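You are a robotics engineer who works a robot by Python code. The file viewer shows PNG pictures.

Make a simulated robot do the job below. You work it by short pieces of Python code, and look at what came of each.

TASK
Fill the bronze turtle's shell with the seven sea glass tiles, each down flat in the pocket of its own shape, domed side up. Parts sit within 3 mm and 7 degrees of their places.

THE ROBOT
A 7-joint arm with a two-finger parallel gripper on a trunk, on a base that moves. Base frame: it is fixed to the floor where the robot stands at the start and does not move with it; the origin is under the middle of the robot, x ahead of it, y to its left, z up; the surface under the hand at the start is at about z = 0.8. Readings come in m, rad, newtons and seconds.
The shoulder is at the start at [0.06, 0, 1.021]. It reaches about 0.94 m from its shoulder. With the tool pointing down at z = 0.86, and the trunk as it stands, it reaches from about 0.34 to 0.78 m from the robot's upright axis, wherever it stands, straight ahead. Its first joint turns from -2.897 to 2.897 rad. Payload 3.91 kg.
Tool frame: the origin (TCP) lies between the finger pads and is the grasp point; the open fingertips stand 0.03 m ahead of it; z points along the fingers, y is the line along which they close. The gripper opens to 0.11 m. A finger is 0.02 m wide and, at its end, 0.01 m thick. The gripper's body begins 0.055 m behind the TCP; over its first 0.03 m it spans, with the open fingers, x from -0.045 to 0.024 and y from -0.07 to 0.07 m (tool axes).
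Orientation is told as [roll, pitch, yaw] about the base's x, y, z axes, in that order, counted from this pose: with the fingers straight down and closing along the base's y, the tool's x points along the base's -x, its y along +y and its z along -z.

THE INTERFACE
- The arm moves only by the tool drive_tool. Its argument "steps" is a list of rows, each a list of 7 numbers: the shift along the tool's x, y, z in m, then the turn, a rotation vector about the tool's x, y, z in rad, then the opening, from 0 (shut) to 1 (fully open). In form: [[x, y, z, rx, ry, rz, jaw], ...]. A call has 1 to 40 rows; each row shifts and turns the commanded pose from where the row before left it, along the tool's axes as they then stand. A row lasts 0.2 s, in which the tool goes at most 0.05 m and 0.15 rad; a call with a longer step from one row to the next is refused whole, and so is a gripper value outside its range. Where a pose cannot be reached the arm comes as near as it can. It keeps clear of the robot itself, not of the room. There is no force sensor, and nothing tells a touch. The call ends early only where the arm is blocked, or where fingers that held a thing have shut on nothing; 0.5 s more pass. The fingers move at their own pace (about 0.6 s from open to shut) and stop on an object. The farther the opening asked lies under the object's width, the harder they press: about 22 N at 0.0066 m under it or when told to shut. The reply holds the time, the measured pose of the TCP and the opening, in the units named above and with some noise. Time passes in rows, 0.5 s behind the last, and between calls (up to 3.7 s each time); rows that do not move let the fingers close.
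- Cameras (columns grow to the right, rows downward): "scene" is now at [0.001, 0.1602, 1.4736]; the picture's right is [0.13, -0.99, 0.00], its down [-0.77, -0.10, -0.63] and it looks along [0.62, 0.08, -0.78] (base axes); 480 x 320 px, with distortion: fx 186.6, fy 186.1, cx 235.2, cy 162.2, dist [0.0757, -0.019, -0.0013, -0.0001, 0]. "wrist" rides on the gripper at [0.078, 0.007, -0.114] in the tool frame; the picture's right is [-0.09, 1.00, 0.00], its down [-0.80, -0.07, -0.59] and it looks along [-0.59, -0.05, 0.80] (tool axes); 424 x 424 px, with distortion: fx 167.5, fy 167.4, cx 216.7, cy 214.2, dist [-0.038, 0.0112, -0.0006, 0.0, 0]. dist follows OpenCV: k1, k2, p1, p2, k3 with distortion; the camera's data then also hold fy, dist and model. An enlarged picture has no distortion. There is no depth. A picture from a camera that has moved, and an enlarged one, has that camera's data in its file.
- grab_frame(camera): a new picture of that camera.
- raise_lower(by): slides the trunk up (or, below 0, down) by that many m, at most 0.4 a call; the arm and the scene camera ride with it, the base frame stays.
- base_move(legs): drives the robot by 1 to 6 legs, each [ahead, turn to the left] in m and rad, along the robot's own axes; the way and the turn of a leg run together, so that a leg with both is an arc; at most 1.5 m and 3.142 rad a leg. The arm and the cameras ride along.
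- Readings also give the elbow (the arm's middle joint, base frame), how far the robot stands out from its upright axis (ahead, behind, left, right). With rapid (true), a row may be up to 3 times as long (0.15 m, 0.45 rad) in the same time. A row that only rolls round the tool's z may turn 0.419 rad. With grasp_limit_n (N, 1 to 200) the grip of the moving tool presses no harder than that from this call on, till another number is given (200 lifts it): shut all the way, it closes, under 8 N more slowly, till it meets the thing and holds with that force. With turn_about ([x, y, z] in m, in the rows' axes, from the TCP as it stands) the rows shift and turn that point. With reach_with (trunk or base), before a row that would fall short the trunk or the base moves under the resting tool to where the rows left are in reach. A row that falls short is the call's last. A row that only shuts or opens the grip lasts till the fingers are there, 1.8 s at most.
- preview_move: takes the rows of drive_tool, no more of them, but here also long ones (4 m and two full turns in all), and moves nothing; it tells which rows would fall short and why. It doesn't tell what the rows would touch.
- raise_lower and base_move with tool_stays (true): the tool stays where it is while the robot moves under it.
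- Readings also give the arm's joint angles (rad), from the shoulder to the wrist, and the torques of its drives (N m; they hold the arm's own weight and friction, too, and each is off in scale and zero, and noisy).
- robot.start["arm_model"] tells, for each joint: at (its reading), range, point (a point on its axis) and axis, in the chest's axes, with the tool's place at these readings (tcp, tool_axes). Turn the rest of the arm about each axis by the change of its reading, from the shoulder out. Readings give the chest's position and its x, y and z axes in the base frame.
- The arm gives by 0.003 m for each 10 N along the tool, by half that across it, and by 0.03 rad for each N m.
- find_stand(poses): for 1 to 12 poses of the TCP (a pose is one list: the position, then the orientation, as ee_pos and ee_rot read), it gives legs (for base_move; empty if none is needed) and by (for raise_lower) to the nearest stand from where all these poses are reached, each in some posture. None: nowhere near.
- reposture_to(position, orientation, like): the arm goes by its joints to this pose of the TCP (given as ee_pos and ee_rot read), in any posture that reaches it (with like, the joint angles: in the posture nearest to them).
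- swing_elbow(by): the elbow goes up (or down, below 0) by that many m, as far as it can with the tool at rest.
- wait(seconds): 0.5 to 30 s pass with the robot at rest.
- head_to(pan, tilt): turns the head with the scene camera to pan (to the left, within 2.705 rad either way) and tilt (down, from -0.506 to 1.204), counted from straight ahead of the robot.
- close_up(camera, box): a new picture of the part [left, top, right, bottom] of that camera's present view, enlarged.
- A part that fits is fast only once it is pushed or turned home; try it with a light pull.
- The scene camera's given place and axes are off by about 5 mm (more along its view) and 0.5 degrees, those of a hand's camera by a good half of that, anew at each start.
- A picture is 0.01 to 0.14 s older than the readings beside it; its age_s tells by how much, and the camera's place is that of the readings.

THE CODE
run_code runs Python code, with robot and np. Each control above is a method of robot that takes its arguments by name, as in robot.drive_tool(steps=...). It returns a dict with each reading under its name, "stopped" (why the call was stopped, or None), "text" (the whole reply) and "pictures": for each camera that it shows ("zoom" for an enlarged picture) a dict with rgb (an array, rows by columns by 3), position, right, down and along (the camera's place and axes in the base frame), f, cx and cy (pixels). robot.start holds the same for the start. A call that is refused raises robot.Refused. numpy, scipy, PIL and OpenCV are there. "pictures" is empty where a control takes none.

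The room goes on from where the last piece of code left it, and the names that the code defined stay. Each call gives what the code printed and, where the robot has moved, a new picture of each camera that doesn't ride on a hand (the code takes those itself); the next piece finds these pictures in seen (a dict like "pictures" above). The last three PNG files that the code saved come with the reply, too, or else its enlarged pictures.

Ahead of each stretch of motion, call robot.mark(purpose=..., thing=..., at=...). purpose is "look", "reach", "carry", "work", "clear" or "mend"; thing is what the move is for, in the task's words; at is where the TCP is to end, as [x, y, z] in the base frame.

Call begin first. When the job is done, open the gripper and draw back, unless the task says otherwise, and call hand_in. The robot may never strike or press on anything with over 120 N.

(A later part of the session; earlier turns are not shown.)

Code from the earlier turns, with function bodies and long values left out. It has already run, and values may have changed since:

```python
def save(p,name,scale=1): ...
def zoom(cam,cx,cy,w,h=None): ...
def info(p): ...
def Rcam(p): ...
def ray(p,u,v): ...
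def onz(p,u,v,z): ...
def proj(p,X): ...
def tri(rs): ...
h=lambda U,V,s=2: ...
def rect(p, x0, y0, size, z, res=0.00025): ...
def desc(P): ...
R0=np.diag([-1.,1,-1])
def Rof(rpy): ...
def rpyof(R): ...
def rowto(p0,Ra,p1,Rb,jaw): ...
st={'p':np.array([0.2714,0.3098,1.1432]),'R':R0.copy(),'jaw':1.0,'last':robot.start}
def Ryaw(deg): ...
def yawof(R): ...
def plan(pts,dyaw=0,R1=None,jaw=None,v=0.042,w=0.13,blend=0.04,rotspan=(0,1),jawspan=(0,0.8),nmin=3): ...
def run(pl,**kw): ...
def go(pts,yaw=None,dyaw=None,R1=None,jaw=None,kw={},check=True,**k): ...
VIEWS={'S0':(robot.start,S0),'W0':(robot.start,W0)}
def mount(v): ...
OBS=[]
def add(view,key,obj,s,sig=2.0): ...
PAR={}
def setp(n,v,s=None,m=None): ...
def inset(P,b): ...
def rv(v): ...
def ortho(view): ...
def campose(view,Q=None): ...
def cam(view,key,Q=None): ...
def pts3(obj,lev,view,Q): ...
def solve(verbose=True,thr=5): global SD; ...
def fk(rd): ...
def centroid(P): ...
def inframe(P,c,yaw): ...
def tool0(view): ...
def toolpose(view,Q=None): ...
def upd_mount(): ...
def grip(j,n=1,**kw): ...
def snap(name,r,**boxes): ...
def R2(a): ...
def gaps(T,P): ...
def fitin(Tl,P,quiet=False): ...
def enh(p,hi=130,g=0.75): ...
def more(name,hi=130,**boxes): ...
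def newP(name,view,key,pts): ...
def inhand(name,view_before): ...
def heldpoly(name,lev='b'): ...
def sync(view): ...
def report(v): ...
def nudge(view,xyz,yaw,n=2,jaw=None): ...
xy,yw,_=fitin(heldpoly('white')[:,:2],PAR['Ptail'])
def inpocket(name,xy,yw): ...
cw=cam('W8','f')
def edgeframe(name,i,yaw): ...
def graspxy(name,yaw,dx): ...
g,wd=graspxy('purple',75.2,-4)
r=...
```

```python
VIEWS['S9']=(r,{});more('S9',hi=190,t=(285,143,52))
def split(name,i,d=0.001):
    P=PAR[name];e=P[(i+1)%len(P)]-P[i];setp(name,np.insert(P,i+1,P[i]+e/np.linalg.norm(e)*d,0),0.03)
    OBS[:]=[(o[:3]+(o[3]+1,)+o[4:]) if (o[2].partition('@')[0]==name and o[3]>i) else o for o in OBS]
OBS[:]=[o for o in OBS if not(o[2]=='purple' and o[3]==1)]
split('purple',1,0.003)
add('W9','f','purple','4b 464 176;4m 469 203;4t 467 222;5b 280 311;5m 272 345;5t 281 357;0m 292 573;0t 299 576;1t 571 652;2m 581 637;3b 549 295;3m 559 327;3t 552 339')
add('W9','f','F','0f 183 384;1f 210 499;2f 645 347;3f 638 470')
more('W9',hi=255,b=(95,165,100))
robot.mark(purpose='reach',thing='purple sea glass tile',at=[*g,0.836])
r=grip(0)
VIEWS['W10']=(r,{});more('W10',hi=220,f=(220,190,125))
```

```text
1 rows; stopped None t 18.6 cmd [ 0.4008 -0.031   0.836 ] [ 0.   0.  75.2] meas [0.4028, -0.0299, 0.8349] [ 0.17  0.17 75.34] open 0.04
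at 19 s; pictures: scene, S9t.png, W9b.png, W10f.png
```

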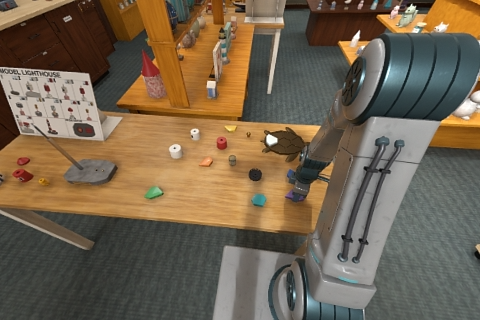

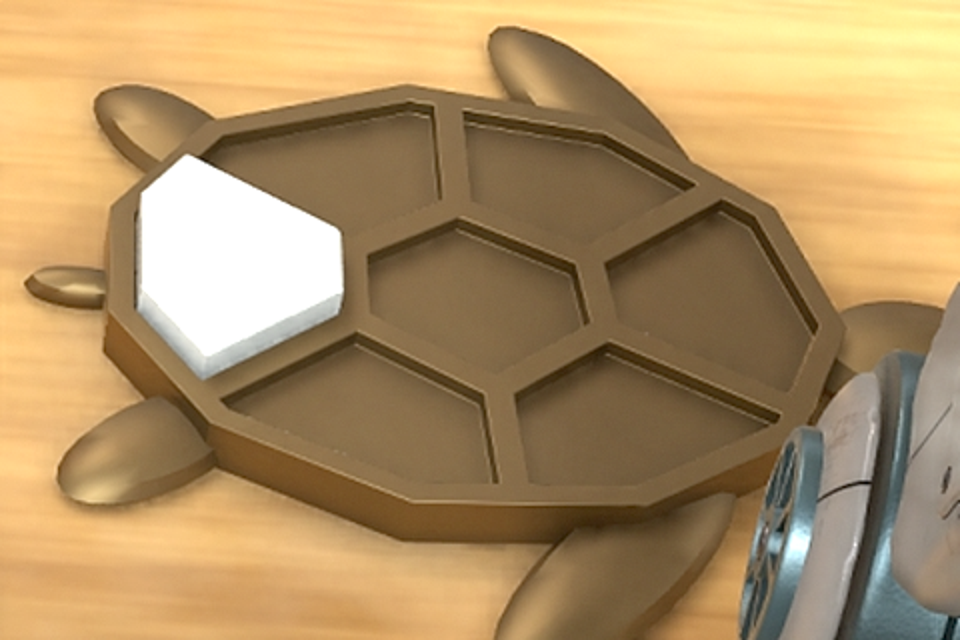

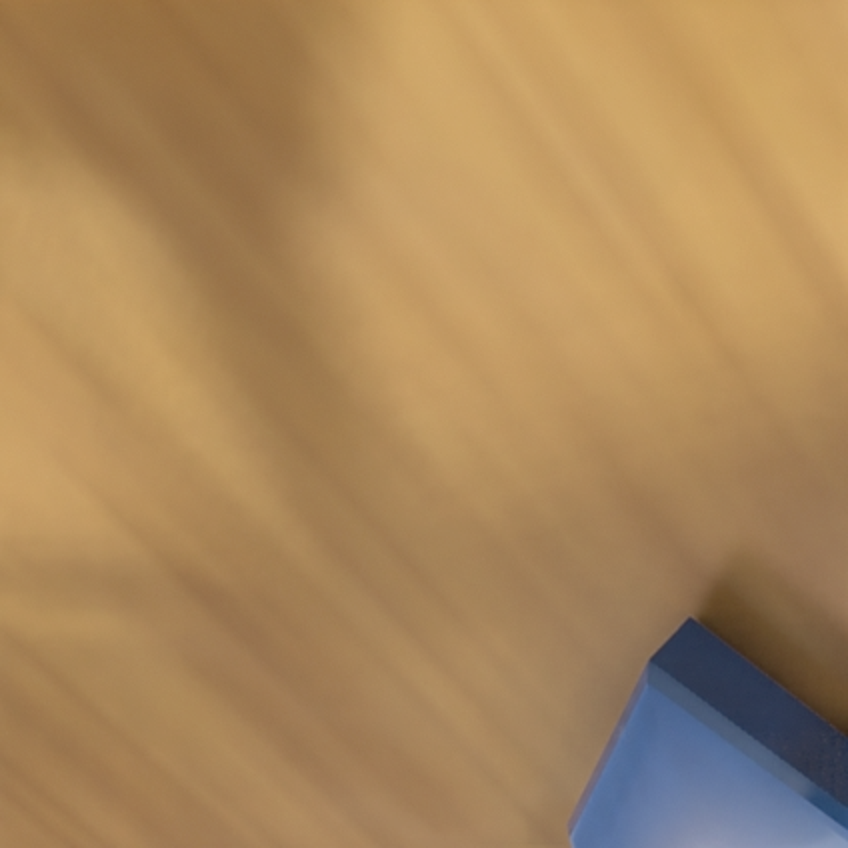

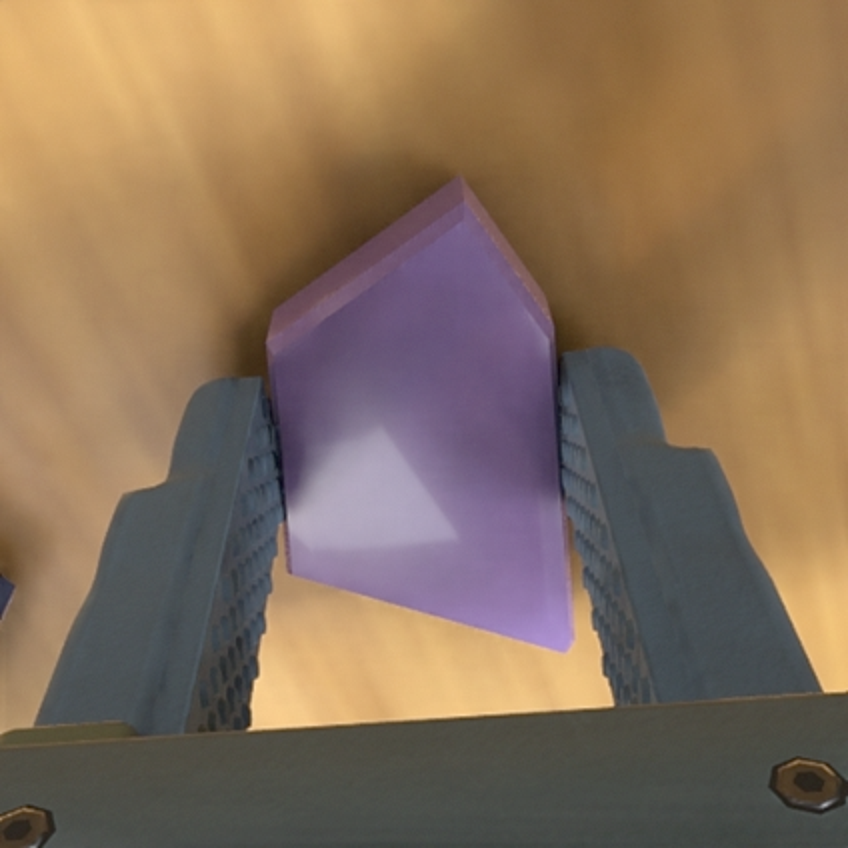

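```python
upd_mount()
add('S9','t','Pcentre','0r 458 217;1r 367 254;2r 367 316;3r 495 375;4r 591 323;5r 578 267;0f 456 229;5f 572 278',2.5)
add('S9','t','PnearL','0r 358 331;1r 219 399;4r 499 484;5r 488 395;0f 357 344;5f 483 407',2.5)
add('S9','t','PnearR','0r 610 340;1r 513 393;2r 525 485;5r 784 418',2.5)
add('S9','t','Phead','0r 604 264;1r 618 320;2r 790 394;3r 820 326;4r 756 216;5r 724 198',2.5)
newP('PfarR','S9','t',[(469,201),(585,248),(698,185),(604,137),(462,109)])
add('S9','t','PfarR','0r 469 201;1r 585 248;2r 698 185;3r 604 137;4r 462 109',2.5)
newP('PfarL','S9','t',[(352,238),(443,200),(437,105),(408,100),(219,137),(198,155)])
add('S9','t','PfarL','1r 443 200;2r 437 105;3r 408 100;4r 219 137',2.5);add('W8','f','PfarL','0r 235 531;5r 511 650;4r 472 698')
add('S9','t','Pout','0r 104 313;1r 212 428;2r 412 504;3r 651 505;2b 405 540;0b 104 349',2.5)
add('S9','t','white@p','1t 187 154;0t 340 230;2t 143 192;4t 205 357',2.5)
solve(False);inhand('purple','W9')
add('W10','f','purple@h','4b 460 175;4m 465 202;4t 463 221;5b 274 309;5m 266 343;5t 275 355;0m 286 571;0t 293 574;1t 565 652;2m 574 638;3b 544 295;3m 554 327;3t 547 339')
add('W10','f','F','0f 261 377;2f 561 352')
solve();print(PAR['white@p'],SD['white@p']);print(PAR['purple@h'])
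for k in ('purple','PfarR','blue','PfarL','yellow'):print(k,desc(PAR[k]))
def gaps(T,P):
    e=np.roll(P,-1,0)-P;L=np.linalg.norm(e,axis=1);e/=L[:,None];n=np.c_[-e[:,1],e[:,0]]
    return np.c_[((T-P)*n).sum(1),((np.roll(T,-1,0)-P)*n).sum(1)]
xy,yw,_=fitin(heldpoly('purple')[:,:2],PAR['PnearL']);report('W9');report('W10');
```

```text
resid ('W0', 'a', 'purple', 't') 0 [-5.6  0.3]
  resid ('S9', 't', 'Pout', 'r') 0 [ 5.  -0.9]
  resid ('S9', 't', 'white@p', 't') 4 [ 1.8 -6.3]
rms px 1.12
  resid ('W0', 'a', 'purple', 't') 0 [-5.9  0.2]
  resid ('S9', 't', 'Pout', 'r') 0 [ 5.  -0.9]
  resid ('S9', 't', 'white@p', 't') 4 [ 1.8 -6.4]
rms px 1.11
zt [0.801] +- [0.0005]
h1 [0.0105] +- [0.0002]
h2 [0.0123] +- [0.0002]
bev [0.0013] +- [0.]
hr [0.0142] +- [0.0005]
dp [0.0047] +- [0.0002]
pin [0.0004] +- [0.0001]
mW [-0.0011 -0.0036 -0.     -0.0012 -0.0004 -0.0007] +- [0.0004 0.0002 0.0006 0.0012 0.0014 0.001 ]
mS [-0.0001 -0.0035 -0.0025  0.0059 -0.0025  0.0064] +- [0.0014 0.0011 0.0026 0.0014 0.0017 0.001 ]
fW [0.0009] +- [0.0022]
fS [-0.0004] +- [0.0031]
fing [0.0097 0.0009 0.0299] +- [0.0001 0.0001 0.0003]
[ 0.6996  0.0714  0.0004 -0.0041 -0.0142 -1.83  ] [0.0005 0.0003 0.0006 0.0109 0.0111 0.0039]
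[ 0.0044  0.005  -0.0342  0.      0.0047 -1.324 ]
purple c=[ 0.3974 -0.0236] L=[46.7  3.2 52.3 20.2 31.2 36.9] ang=[110.  82. 160. 151.  91. 126.] dir=[ 141. -121. -101.  -72.   17.   71.]
PfarR c=[ 0.7488 -0.0232] L=[34.1 43.6 30.8 40.  38.2] ang=[117. 113.  78. 152.  81.] dir=[-116.  -49.   53.   81. -179.]
blue c=[ 0.5004 -0.028 ] L=[36.  32.6 42.  30.  38.5] ang=[ 82. 118. 113.  79. 149.] dir=[ 161. -137.  -70.   31.   63.]
PfarL c=[0.7494 0.0382] L=[32.1 39.5  8.2 57.8 12.3 49.9] ang=[113. 124.  99. 149. 146.  88.] dir=[ -56.    0.   82.  112.  146. -122.]
yellow c=[0.7744 0.2884] L=[12.8 47.1 30.4 41.2 61.8] ang=[137.  95. 116. 120.  73.] dir=[ 139. -136.  -72.  -11.   96.]
fit rms 0.14 (next 8.61) shift 0 xy [0.6513 0.0269] yaw 64.01 clear 0.80 [[0.8, 0.8], [0.5, 1.0], [1.0, 0.9], [0.7, 0.8], [0.7, 0.9], [0.9, 0.7]]
W9 pose [ 0.402  -0.0297  0.8353] [ 0.1102  0.1083 75.3921] e [-0.0002 -0.0002  0.      0.0001 -0.      0.0001] fk [ 0.4021 -0.0296  0.8351] read [0.4027, -0.03, 0.835]
W10 pose [ 0.4023 -0.0291  0.8352] [ 0.1151  0.1421 75.3834] e [-0.  0. -0. -0. -0.  0.] fk [ 0.4023 -0.0289  0.8351] read [0.4028, -0.0299, 0.8349]
at 19 s; pictures: none, as the robot has not moved
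```

```python
def rimz():return PAR['zt'][0]+PAR['hr'][0]
def carry(name,view,xy,yw,zc=0.895,over=0.004,dyaw=None):
    p,R=toolpose(view);zr=rimz()-PAR[name+'@h'][2]
    st['p']=p.copy()
    robot.mark(purpose='carry',thing=name+' sea glass tile',at=[*xy,zr-0.004])
    return go([[*p[:2],zc],[*xy,zc],[*xy,zr+over]],yaw=yw,dyaw=dyaw,rotspan=(0.1,0.85),blend=0.035)
r=carry('purple','W10',xy,yw)
VIEWS['W11']=(r,{});more('W11',hi=150,a=(195,160,180))
```

```text
11 rows; stopped None t 21.2 cmd [0.6513 0.0269 0.8533] [ 0.    0.   64.01] meas [0.6516, 0.0265, 0.8538] [ 0.17  0.17 64.23] open 0.04
at 21 s; pictures: scene, W11a.png
```

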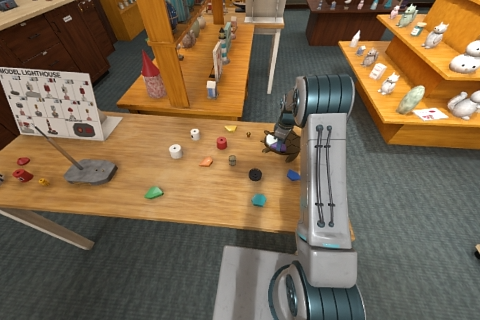

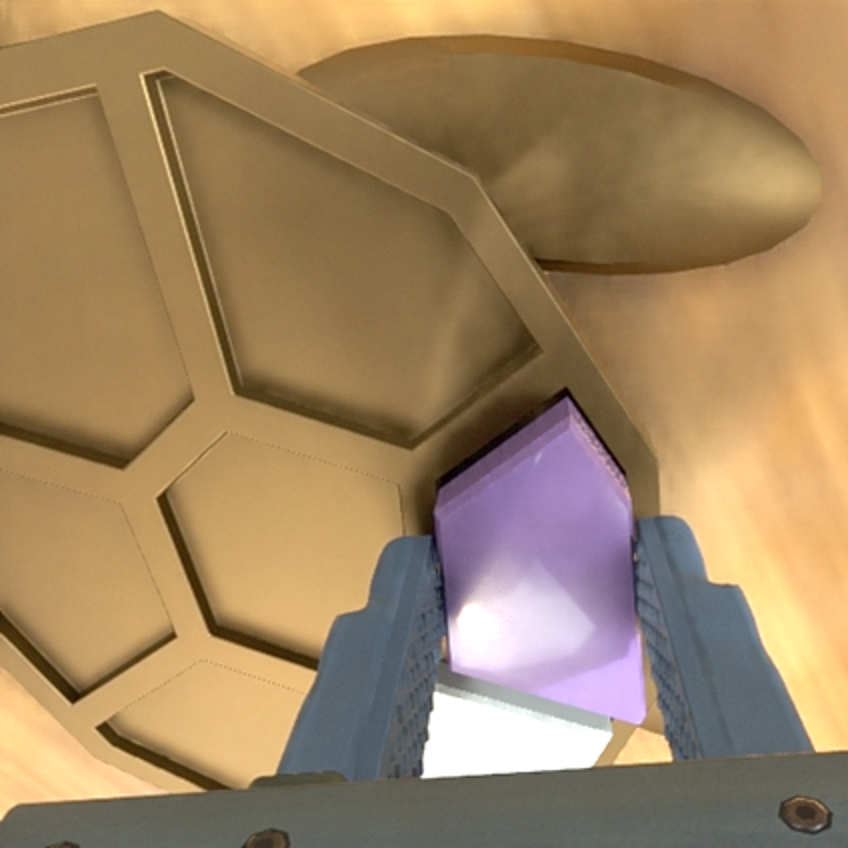

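```python
add('W11','a','PnearR','0r 235 395;1r 412 449;2r 543 351;3r 451 212;4r 163 70;5r 141 75')
add('W11','a','Pcentre','4r 227 431;3r 400 483;5r 157 497;0r 211 636');add('W11','a','Phead','1r 194 401;0r 124 469;2r 97 86')
add('W11','a','PfarR','1r 123 503;0r 177 636;4r 75 703');add('W11','a','PfarL','1r 204 660;2r 97 728')
add('W11','a','Pout','4r 159 11;3r 474 176;2r 657 458');add('W11','a','PnearL','4r 566 386;5r 436 481')
add('W11','a','purple@h','4b 566 397;1t 640 723;0t 452 671')
def check(name,pk,view):
    solve(False,thr=6.8);xy,yw,_=fitin(heldpoly(name)[:,:2],PAR[pk]);p,R=report(view)
    X=p+heldpoly(name)@(R@R0.T).T;print('bottom over rim',(X[:,2]-rimz()),'offset mm',(p[:2]-xy)*1000,'yaw',yawof(R)-yw,'held',PAR[name+'@h']);return xy,yw
xy,yw=check('purple','PnearL','W11')
```

```text
rms px 1.12
fit rms 0.16 (next 8.61) shift 0 xy [0.6514 0.0269] yaw 63.97 clear 0.81 [[0.8, 0.9], [0.4, 1.0], [1.0, 0.9], [0.7, 0.8], [0.7, 0.9], [0.9, 0.7]]
W11 pose [0.6512 0.0271 0.8535] [ 0.1331  0.2139 64.2124] e [-0.0003  0.      0.0003  0.0001 -0.0001 -0.0004] fk [0.6513 0.0274 0.8528] read [0.6516, 0.0265, 0.8538]
bottom over rim [0.0041 0.0039 0.004  0.0044 0.0046 0.0044] offset mm [-0.156   0.1869] yaw 0.24606739535197164 held [ 0.0044  0.005  -0.0342 -0.0008  0.0051 -1.3234]
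at 21 s; pictures: none, as the robot has not moved
```

```python
r=nudge('W11',[*xy,0.8457],yw,n=5);print(r['joint torques'],VIEWS['W11'][0]['joint torques'])
VIEWS['W12']=(r,{});more('W12',hi=150,a=(195,160,180))
```

```text
5 rows; stopped None t 22.4 cmd [0.6514 0.0269 0.8457] [ 0.    0.   63.97] meas [0.6516, 0.0269, 0.8466] [ 0.17  0.17 64.23] open 0.04
[0.41, -20.25, -1.08, -6.68, 0.0, 0.19, 0.02] [0.78, -21.07, -0.83, -6.56, 0.02, -0.02, 0.0]
at 22 s; pictures: scene, W12a.png
```

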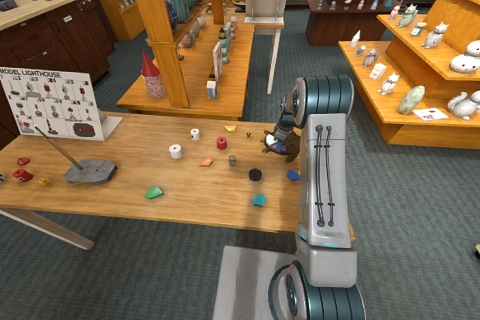

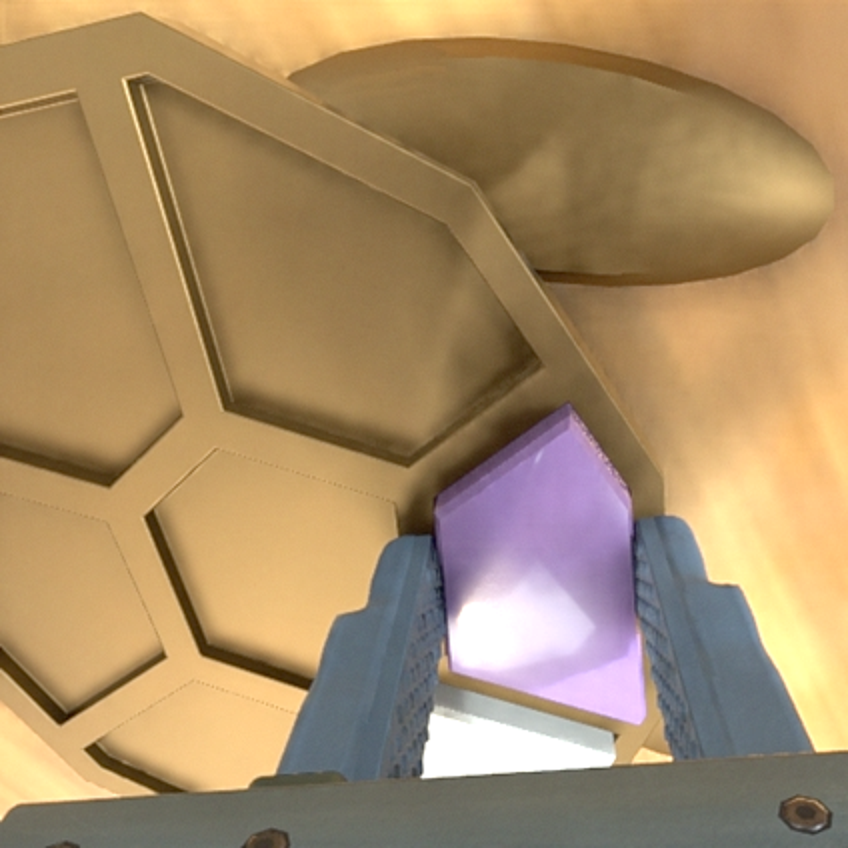

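```python
add('W12','a','PnearR','0r 223 410;1r 408 467;2r 544 366;4r 146 74;5r 123 79');add('W12','a','Pcentre','4r 215 448;5r 143 514;0r 200 656');add('W12','a','Pout','4r 141 12;3r 472 182');add('W12','a','PfarL','2r 84 749')
def release(name,r,extra=0.012):
    robot.mark(purpose='clear',thing=name+' sea glass tile',at=[*st['p'][:2],0.89])
    return grip((r['opening']+extra)/0.11)
def reach(name,yaw,dx,zc=0.895,zg=0.836,dyaw=None,via=[]):
    g,wd=graspxy(name,yaw,dx);robot.mark(purpose='reach',thing=name+' sea glass tile',at=[*g,zg])
    return go([[*st['p'][:2],zc]]+via+[[*g,zc],[*g,zg]],yaw=yaw,dyaw=dyaw,jaw=(wd+0.022)/0.11,rotspan=(0.12,0.85),jawspan=(0.2,0.7),blend=0.035)
r=release('purple',r)
VIEWS['W13']=(r,{});more('W13',hi=150,a=(195,160,180))
r=reach('blue',43.3,-1)
VIEWS['W14']=(r,{});more('W14',hi=200,f=(220,190,125))
VIEWS['S14']=(r,{});more('S14',hi=230,t=(285,143,52))
```

```text
1 rows; stopped None t 22.9 cmd [0.6514 0.0269 0.8457] [ 0.    0.   63.97] meas [0.6516, 0.0268, 0.8465] [ 0.17  0.17 64.23] open 0.0518
blue grasp [ 0.4993 -0.0282] width 44.85337676858863
9 rows; stopped None t 25.2 cmd [ 0.4993 -0.0282  0.836 ] [ 0.   0.  43.3] meas [0.495, -0.0309, 0.8338] [ 0.06  0.17 43.43] open 0.0669
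at 25 s; pictures: scene, W13a.png, W14f.png, S14t.png
```

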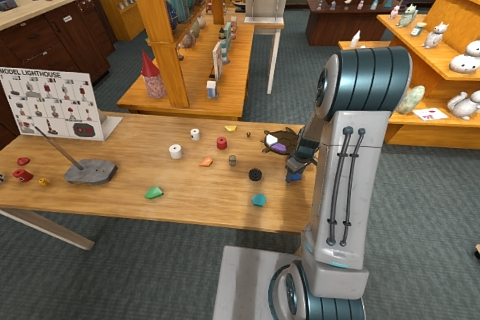

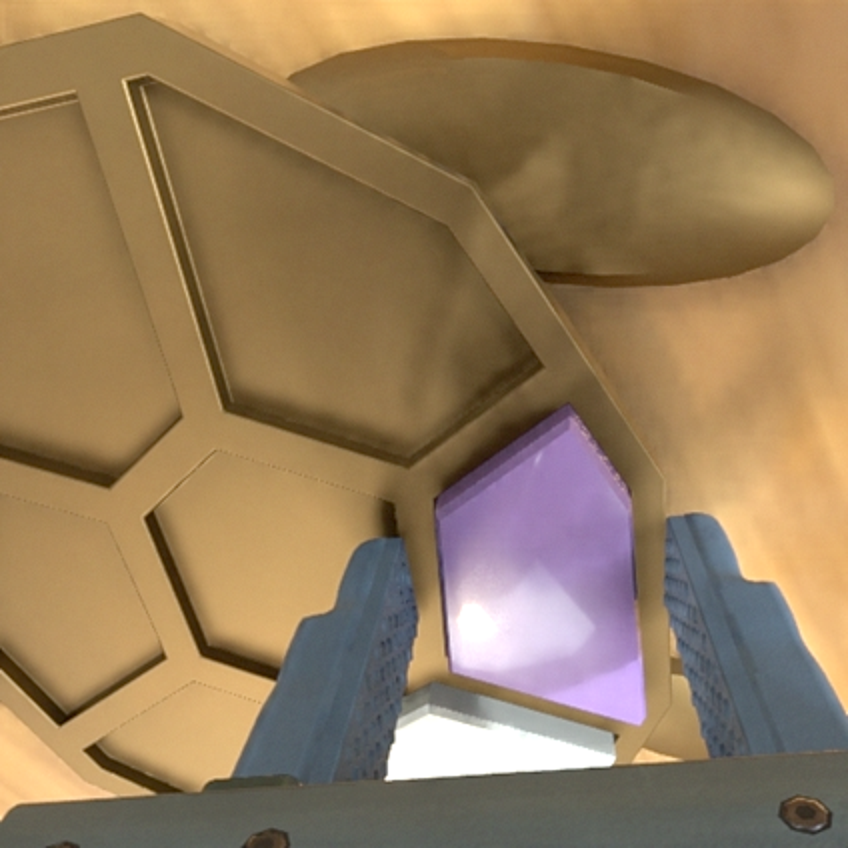

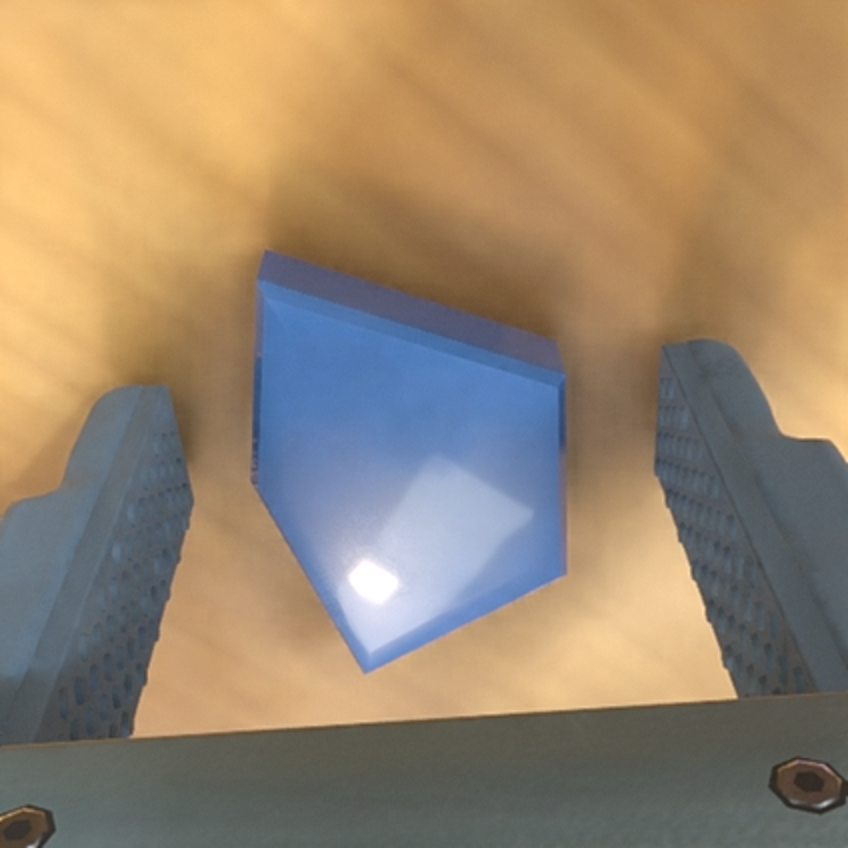

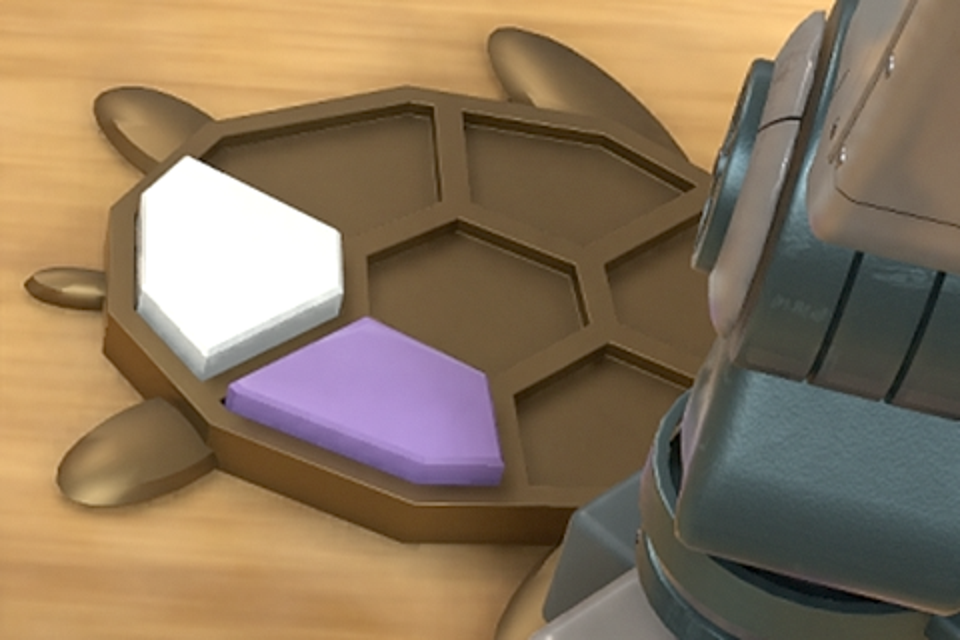

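```python
add('W14','f','blue','3b 265 250;3m 257 280;3t 265 299;2b 556 341;2m 566 374;2t 558 386;1m 566 573;1t 559 578;0t 366 673;4m 251 483;4t 260 488')
add('W9','b','blue','3b 692 617;3m 651 659;3t 648 682')
add('W13','a','PnearR','0r 223 410;1r 408 467;2r 545 366;4r 146 74;5r 123 79');add('W13','a','Pcentre','4r 215 449;5r 143 514;0r 200 657');add('W13','a','Pout','4r 141 13;3r 472 182');add('W13','a','PfarL','2r 84 749')
inpocket('purple',xy,yw)
add('W13','a','purple@p','1t 640 724;0t 452 671;4m 570 414;4t 568 427;5m 435 511')
add('S14','t','purple@p','0t 367 317;5t 485 375;4m 503 467;3m 419 466;1m 229 386',2.5)
add('S14','t','Pcentre','0r 458 218;1r 367 255;4r 591 324;5r 578 268',2.5);add('S14','t','PnearR','0r 610 342;1r 513 394',2.5)
solve(thr=6.8);report('W12');report('W13');p,R=report('W14');print(PAR['purple@p'],SD['purple@p'])
print(inframe(PAR['blue'],p[:2],yawof(R)).round(1));edgeframe('blue',1,44)
```

```text
resid ('S9', 't', 'white@p', 't') 4 [ 1.8 -6.7]
rms px 1.11
zt [0.8008] +- [0.0005]
h1 [0.0105] +- [0.0002]
h2 [0.0124] +- [0.0002]
bev [0.0013] +- [0.]
hr [0.0141] +- [0.0004]
dp [0.0048] +- [0.0002]
pin [0.0003] +- [0.0001]
mW [-0.0014 -0.0037  0.0002 -0.0011 -0.0003 -0.0005] +- [0.0003 0.0002 0.0005 0.0011 0.0013 0.001 ]
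mS [ 0.0001 -0.0036 -0.0029  0.0057 -0.0027  0.0063] +- [0.0014 0.0011 0.0024 0.0013 0.0016 0.001 ]
fW [0.0002] +- [0.002]
fS [-0.0003] +- [0.0029]
fing [0.0097 0.0009 0.0298] +- [0.0001 0.0001 0.0003]
W12 pose [0.651  0.0263 0.8462] [ 0.1423  0.1809 64.1912] e [-0.0001  0.0002 -0.0001  0.0001 -0.     -0.0001] fk [0.6508 0.0256 0.8456] read [0.6516, 0.0269, 0.8466]
W13 pose [0.6511 0.0262 0.8461] [ 0.1373  0.1766 64.184 ] e [-0.0003  0.0002 -0.0002  0.0001  0.     -0.0002] fk [0.6514 0.0257 0.8462] read [0.6516, 0.0268, 0.8465]
W14 pose [ 0.4949 -0.0301  0.8338] [ 0.0456  0.1826 43.386 ] e [0.0001 0.0002 0.0001 0.     0.     0.    ] fk [ 0.4945 -0.0304  0.8334] read [0.495, -0.0309, 0.8338]
[ 0.6486  0.0326  0.0013  0.0097 -0.0142 -0.2041] [0.0004 0.0004 0.0006 0.013  0.0178 0.0064]
[[ 39.2 -11.8]
 [ 22.3  20.4]
 [-10.2  20.4]
 [-26.4 -18.1]
 [  2.6 -23.6]]
blue yaw 43.4 [ 0.5002 -0.0275] [[33.5, -10.0], [16.6, 22.2], [-15.9, 22.2], [-32.1, -16.2], [-3.1, -21.8]]
at 25 s; pictures: none, as the robot has not moved
```

```python
g,wd=graspxy('blue',43.4,-2)
robot.mark(purpose='reach',thing='blue sea glass tile',at=[*g,0.8365])
st['p']=p.copy();st['R']=Ryaw(yawof(R))
rows,pp,RR,j=plan([[*g,0.8365]],0,Ryaw(43.4),(wd+0.008)/0.11,nmin=3,jawspan=(0,1))
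r=run((np.vstack([rows,[0,0,0,0,0,0,0]]),pp,RR,0))
VIEWS['W15']=(r,{});more('W15',hi=200,f=(220,190,125))
```

```text
blue grasp [ 0.4986 -0.0287] width 44.02441836688578
4 rows; stopped None t 26.8 cmd [ 0.4986 -0.0287  0.8365] [ 0.   0.  43.4] meas [0.5025, -0.0276, 0.8382] [-0.06  0.11 43.54] open 0.0432
at 27 s; pictures: scene, W15f.png
```

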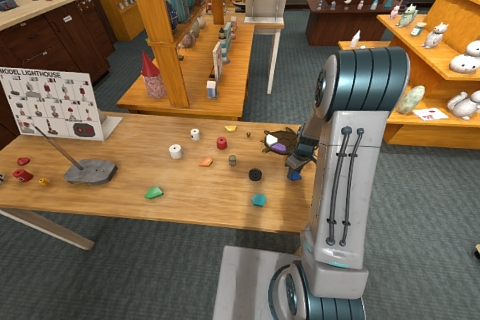

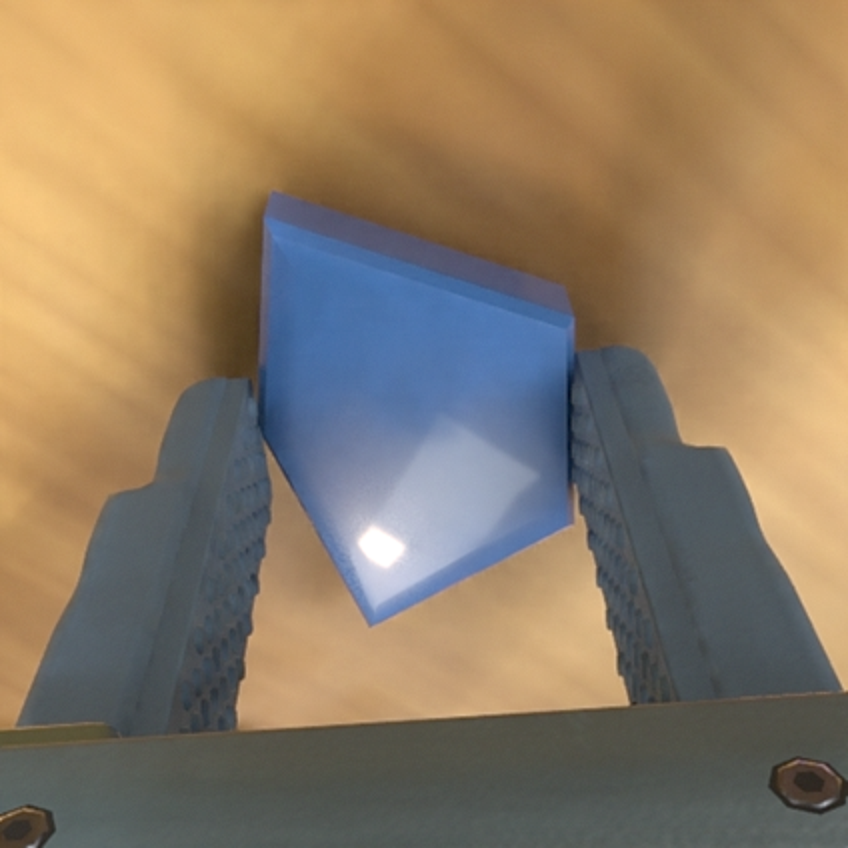

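```python
solve(False,thr=7);inhand('blue','W15')
add('W15','f','blue@h','3b 273 190;3m 264 214;3t 272 233;2b 566 286;2m 575 315;2t 567 328;1m 573 522;0t 371 627;4m 260 425')
solve(False,thr=7);p,R=report('W15');print(PAR['blue@h'])
xy,yw,_=fitin(heldpoly('blue')[:,:2],PAR['PfarR'])
def settle(pl,n=2):
    rows=pl[0].copy();last=rows[-1].copy()
    a=last.copy();a[:6]*=0.75;b=last.copy();b[:6]*=0.25;c=last.copy();c[:6]=0
    return (np.vstack([rows[:-1],a,b]+[c]*(n-1)),)+tuple(pl[1:])
def go(pts,yaw=None,dyaw=None,R1=None,jaw=None,kw={},check=True,ns=2,**k):
    if yaw is not None:
        if dyaw is None: dyaw=yaw-yawof(st['R'])
        if R1 is None: R1=Ryaw(yaw)
    pl=plan(pts,dyaw or 0,R1,jaw,**k)
    if ns: pl=settle(pl,ns)
    if check:
        t=robot.preview_move(steps=pl[0].tolist())['text']
        if 'every row is in reach' not in t: print('NOT RUN:',t); return None
    return run(pl,**kw)
def carry(name,xy,yw,zc=0.895,over=0.004,dyaw=None,v=0.035):
    zr=rimz()-PAR[name+'@h'][2]
    robot.mark(purpose='carry',thing=name+' sea glass tile',at=[*xy,zr-0.0047])
    return go([[*st['p'][:2],zc],[*xy,zc],[*xy,zr+over]],yaw=yw,dyaw=dyaw,rotspan=(0.1,0.85),blend=0.035,v=v)
sync('W15')
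r=carry('blue',xy,yw)
VIEWS['W16']=(r,{});more('W16',hi=150,a=(255,160,180))
```

```text
rms px 1.11
rms px 1.11
W15 pose [ 0.5022 -0.028   0.8377] [-0.0596  0.1834 43.489 ] e [0. 0. 0. 0. 0. 0.] fk [ 0.5019 -0.0282  0.838 ] read [0.5025, -0.0276, 0.8382]
[-0.0009 -0.0009 -0.0368  0.0028 -0.0055 -0.7622]
fit rms 0.27 (next 5.38) shift 4 xy [ 0.7485 -0.0222] yaw 64.55 clear 0.84 [[0.7, 1.1], [0.6, 1.0], [0.6, 1.0], [0.8, 1.2], [1.1, 0.3]]
14 rows; stopped None t 29.7 cmd [ 0.7485 -0.0222  0.8557] [ 0.    0.   64.55] meas [0.7476, -0.0225, 0.8562] [ 0.17  0.17 64.23] open 0.0432
at 30 s; pictures: scene, W16a.png
```

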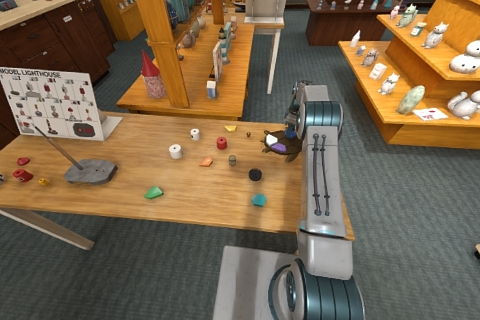

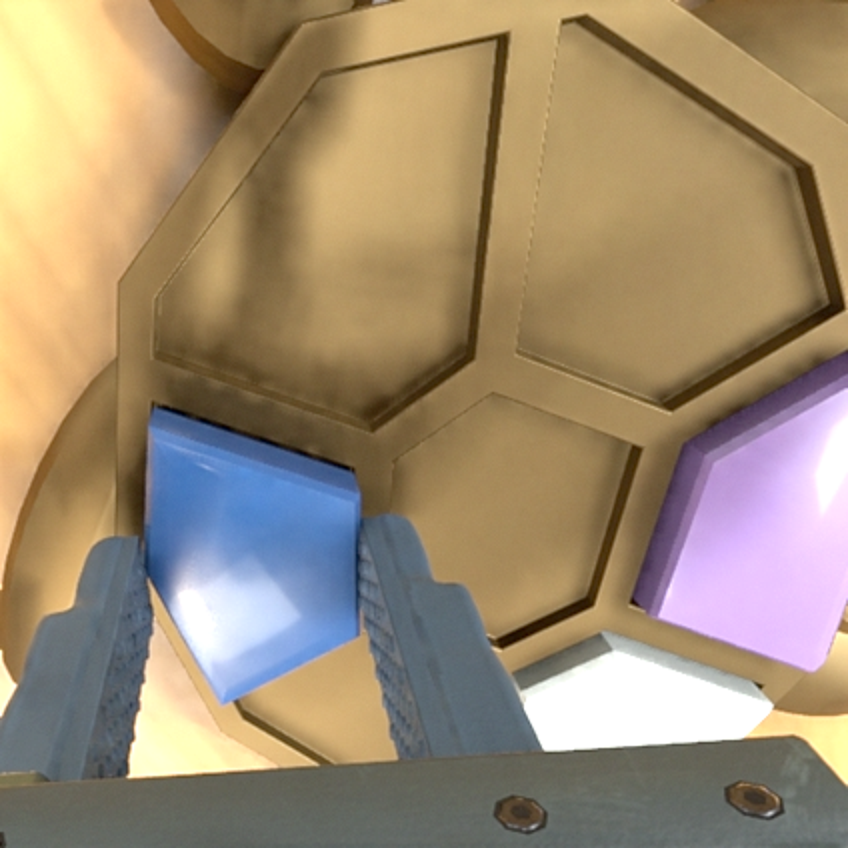

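```python
add('W16','a','Phead','0r 372 432;1r 475 360;2r 510 33;3r 321 73;4r 156 298;5r 153 358')
add('W16','a','PnearR','0r 515 353;1r 671 412;2r 845 310;3r 811 164;4r 588 14;5r 561 20')
add('W16','a','Pcentre','4r 493 393;3r 644 447;2r 595 606;1r 498 649;5r 393 461')
add('W16','a','PfarR','2r 151 402;1r 356 468')
add('W16','a','blue@h','3b 155 406;2m 360 492;1m 359 634;0t 223 705;4m 146 568')
xy,yw=check('blue','PfarR','W16')
more('W16',hi=190,p=(305,193,70),b=(218,182,80))
```

```text
resid ('S9', 't', 'white@p', 't') 4 [ 1.8 -6.6]
rms px 1.1
fit rms 0.27 (next 5.38) shift 4 xy [ 0.7485 -0.0221] yaw 64.60 clear 0.84 [[0.6, 1.1], [0.7, 1.1], [0.6, 0.9], [0.9, 1.2], [1.1, 0.3]]
W16 pose [ 0.7482 -0.0229  0.8561] [ 0.1537  0.2245 64.2306] e [-0.0002 -0.0003 -0.      0.      0.      0.0002] fk [ 0.7485 -0.0224  0.8561] read [0.7476, -0.0225, 0.8562]
bottom over rim [0.0042 0.0044 0.0044 0.0041 0.0041] offset mm [-0.3781 -0.7694] yaw -0.3660609255239251 held [-0.0009 -0.0009 -0.0369  0.0034 -0.005  -0.7618]
at 30 s; pictures: W16p.png, W16b.png
```

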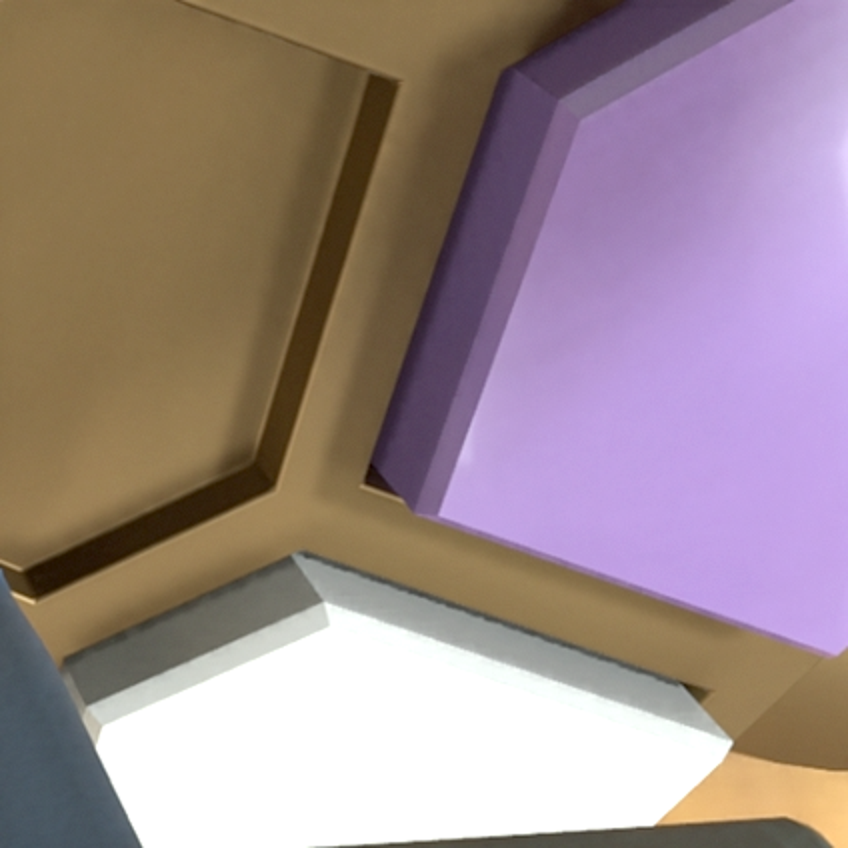

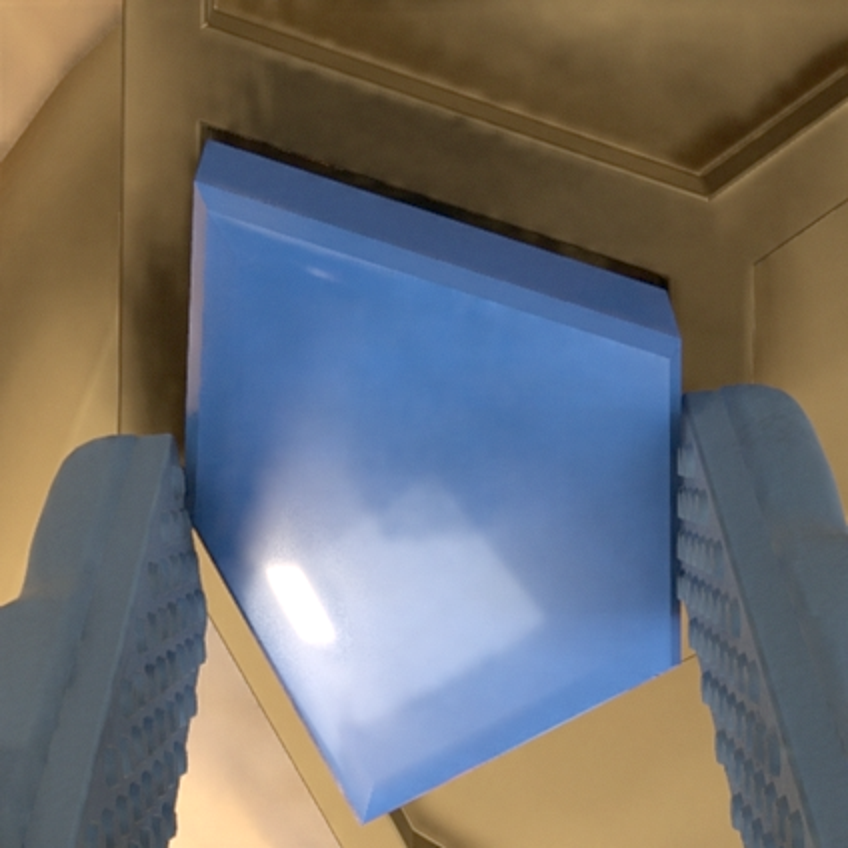

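```python
OBS[:]=[o for o in OBS if not(o[0]=='S9' and o[2]=='white@p' and o[3]==4)]
add('W16','p','purple@p','5m 558 100;5t 581 121;0m 416 513;0t 439 515;1m 834 657')
add('W16','p','Pcentre','3r 403 79;2r 276 489;2f 256 460;1r 38 602;1f 18 569');add('W16','p','PnearL','0r 361 486;5r 503 70');add('W16','p','Ptail','3r 715 691;4r 300 551')
add('W16','p','white@p','5m 326 602;5t 329 625;4m 732 743')
add('W16','b','blue@h','3b 208 139;3m 194 181;3t 206 209;2b 667 291;2m 681 337;2t 669 357;0t 366 824;4m 186 510');add('W16','b','PfarR','2r 201 121;1r 669 278')
xy,yw=check('blue','PfarR','W16')
for k in('white@p','purple@p','dp','pin','h1','h2','hr','zt'):print(k,PAR[k],SD[k])
```

```text
rms px 1.12
fit rms 0.26 (next 5.34) shift 4 xy [ 0.7486 -0.0222] yaw 64.36 clear 0.86 [[0.6, 1.2], [0.8, 1.0], [0.7, 1.0], [0.9, 1.2], [1.1, 0.3]]
W16 pose [ 0.7481 -0.0229  0.8558] [ 0.1448  0.2349 64.2301] e [-0.0002 -0.0003 -0.0003 -0.0002 -0.      0.0001] fk [ 0.7485 -0.0224  0.8561] read [0.7476, -0.0225, 0.8562]
bottom over rim [0.004  0.0042 0.0042 0.0039 0.0038] offset mm [-0.4168 -0.6654] yaw -0.12557574069822408 held [-0.0009 -0.0009 -0.0369  0.006  -0.0043 -0.7594]
white@p [ 0.6993  0.0714  0.0014  0.0031  0.0038 -1.8279] [0.0002 0.0002 0.0003 0.0067 0.0064 0.0031]
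purple@p [ 0.6486  0.0327  0.0013  0.0075 -0.0104 -0.2011] [0.0003 0.0003 0.0004 0.0063 0.0112 0.0046]
dp [0.0048] [0.0002]
pin [0.0003] [0.0001]
h1 [0.0105] [0.0001]
h2 [0.0124] [0.0001]
hr [0.0141] [0.0004]
zt [0.8008] [0.0004]
at 30 s; pictures: none, as the robot has not moved
```

```python
def nudge(view,xyz,yaw,n=5,jaw=None):
    p,R=toolpose(view);dp_=np.array(xyz)-p;dy=yaw-yawof(R)
    return go([st['p']+dp_],dyaw=dy,nmin=n,v=0.012,jaw=jaw,ns=1)
def lower(view,xy,z,yaw,n=6):
    p,R=toolpose(view);dp_=np.array([*xy,z])-p;dy=yaw-yawof(R);a=st['p']+dp_*[1,1,0.2]
    return go([a,st['p']+dp_],dyaw=dy,nmin=n,v=0.012,ns=1,blend=0.001,rotspan=(0,0.3))
zr=rimz()-PAR['blue@h'][2];print(zr)
r=lower('W16',xy,zr-0.006,yw);print(r['joint torques'],VIEWS['W16'][0]['joint torques'])
VIEWS['W17']=(r,{});more('W17',hi=150,a=(255,160,180))
```

```text
0.8517810968537263
7 rows; stopped None t 31.2 cmd [ 0.7489 -0.0215  0.8457] [ 0.    0.   64.68] meas [0.7485, -0.022, 0.8486] [ 0.06  0.29 64.23] open 0.0432
[0.27, -22.64, -0.99, -6.74, 0.03, -0.07, 0.02] [0.31, -24.24, -0.95, -7.64, 0.03, -0.02, 0.05]
at 31 s; pictures: scene, W17a.png
```

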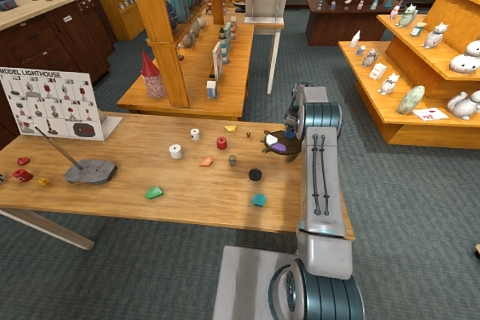

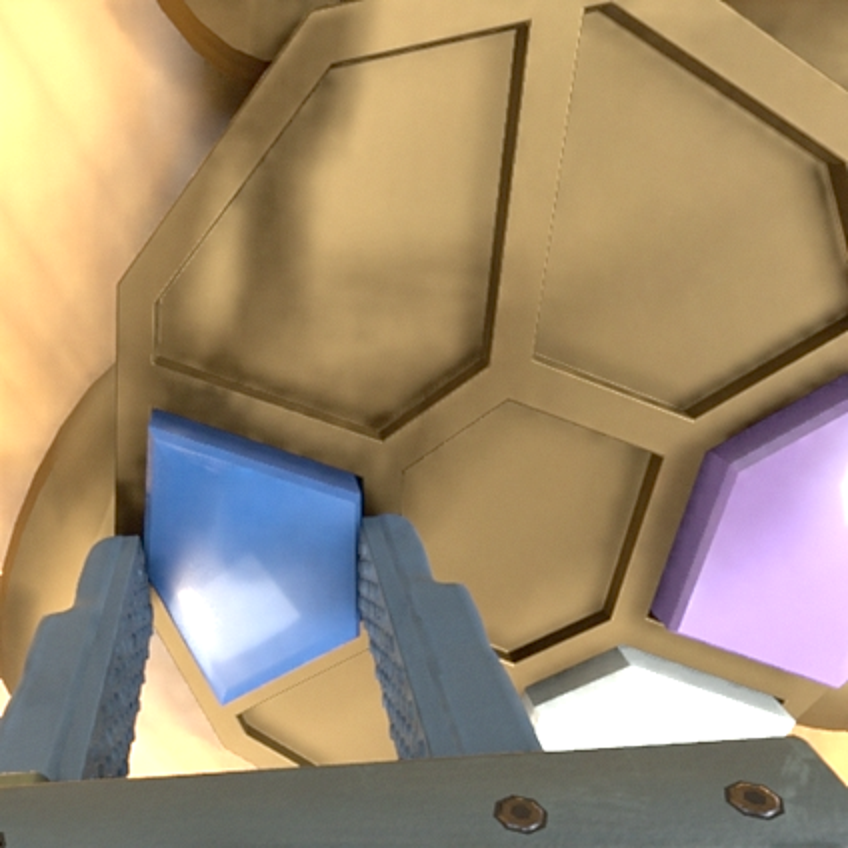

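```python
more('W17',hi=190,b=(218,182,80))
robot.mark(purpose='work',thing='blue sea glass tile',at=[*xy,0.847])
r=go([st['p']+[0,0,-0.006]],nmin=3,ns=1);print(r['joint torques'],fk(r))
VIEWS['W18']=(r,{});more('W18',hi=190,b=(218,182,80))
```

```text
4 rows; stopped None t 32.1 cmd [ 0.7489 -0.0215  0.8397] [ 0.    0.   64.68] meas [0.7486, -0.022, 0.8485] [ 0.06  0.29 64.23] open 0.0432
[0.12, -16.81, -0.41, -4.65, 0.11, -1.01, 0.02] (array([ 0.7483, -0.0227,  0.8489]), array([ 0.108 ,  0.2769, 64.2238]))
at 32 s; pictures: scene, W17b.png, W18b.png
```

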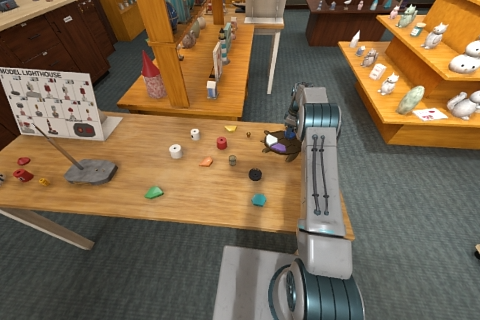

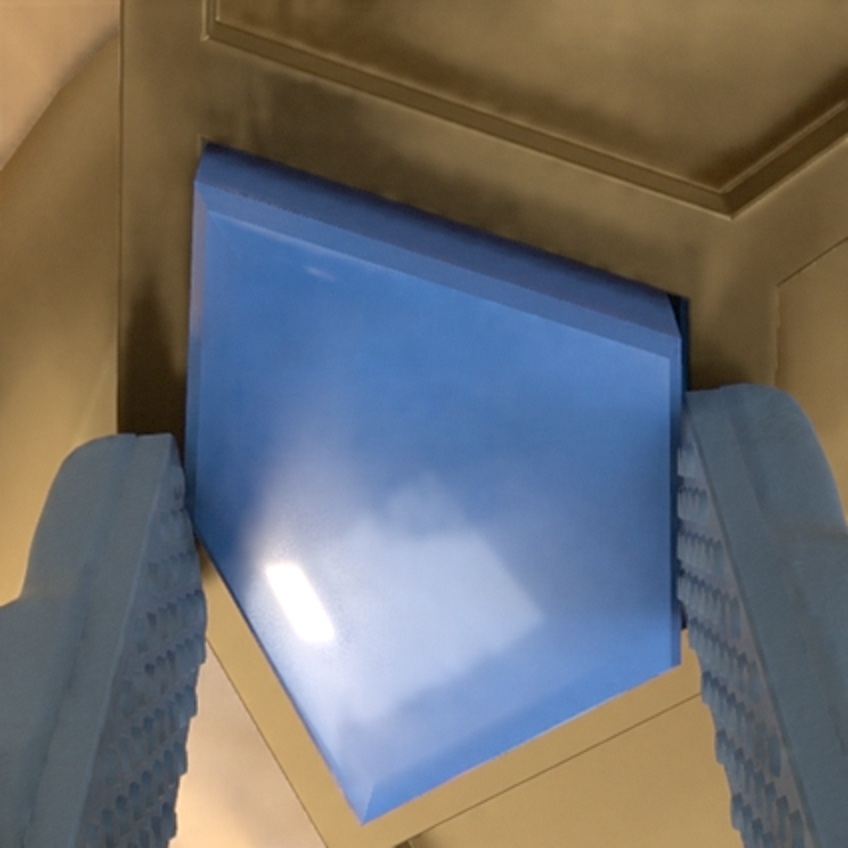

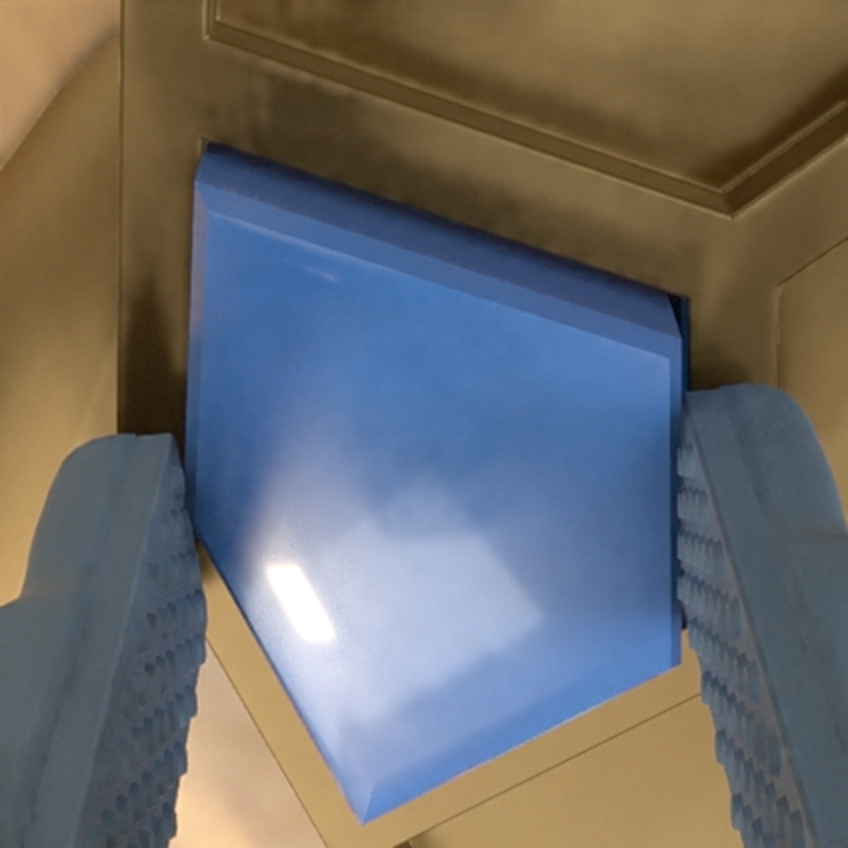

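```python
robot.mark(purpose='clear',thing='blue sea glass tile',at=[*xy,0.89])
rows,pp,RR,j=plan([st['p']+[0,0,0.009]],nmin=2)
r=run((np.vstack([rows,[0,0,0,0,0,0,0.055/0.11]]),pp,RR,0.055/0.11))
VIEWS['W19']=(r,{});more('W19',hi=150,a=(255,160,180))
def reach(name,yaw,dx,zc=0.895,zg=0.836,dyaw=None,via=[],zc2=None):
    g,wd=graspxy(name,yaw,dx);robot.mark(purpose='reach',thing=name+' sea glass tile',at=[*g,zg])
    return go([[*st['p'][:2],zc]]+via+[[*g,zc2 or zc],[*g,zg]],yaw=yaw,dyaw=dyaw,jaw=(wd+0.024)/0.11,rotspan=(0.12,0.85),jawspan=(0.2,0.7),blend=0.04,v=0.04)
c0=cam('S8','y')
for n,b,t in (('red',(476,459),(470,385)),('knob',(803,311),(805,241))):
    B=onz(c0,*h(*b),0.80);o,dd=ray(c0,*h(*t));print(n,B,o+dd*(B[0]-o[0])/dd[0])
c0=cam('S0','c');B=onz(c0,*h(633,575),0.80);o,dd=ray(c0,*h(630,519));print('lantern',B,o+dd*(B[0]-o[0])/dd[0])
r=reach('green',-69.1,-5,zc=0.925)
VIEWS['W20']=(r,{});more('W20',hi=220,f=(220,190,125))
```

```text
3 rows; stopped None t 33.0 cmd [ 0.7489 -0.0215  0.8487] [ 0.    0.   64.68] meas [0.7492, -0.0233, 0.8482] [ 0.06  0.23 64.69] open 0.0552
red [0.623  0.3088 0.8   ] [0.623  0.3086 0.842 ]
knob [0.7243 0.1852 0.8   ] [0.7243 0.1863 0.8391]
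lantern [0.527  0.2422 0.8   ] [0.527  0.2427 0.8329]
green grasp [0.3448 0.5443] width 50.86263486311766
30 rows; stopped None t 39.2 cmd [0.3448 0.5443 0.836 ] [  0.    0.  -69.1] meas [0.3479, 0.5438, 0.839] [ -0.23   0.17 -69.21] open 0.0743
at 39 s; pictures: scene, W19a.png, W20f.png
```

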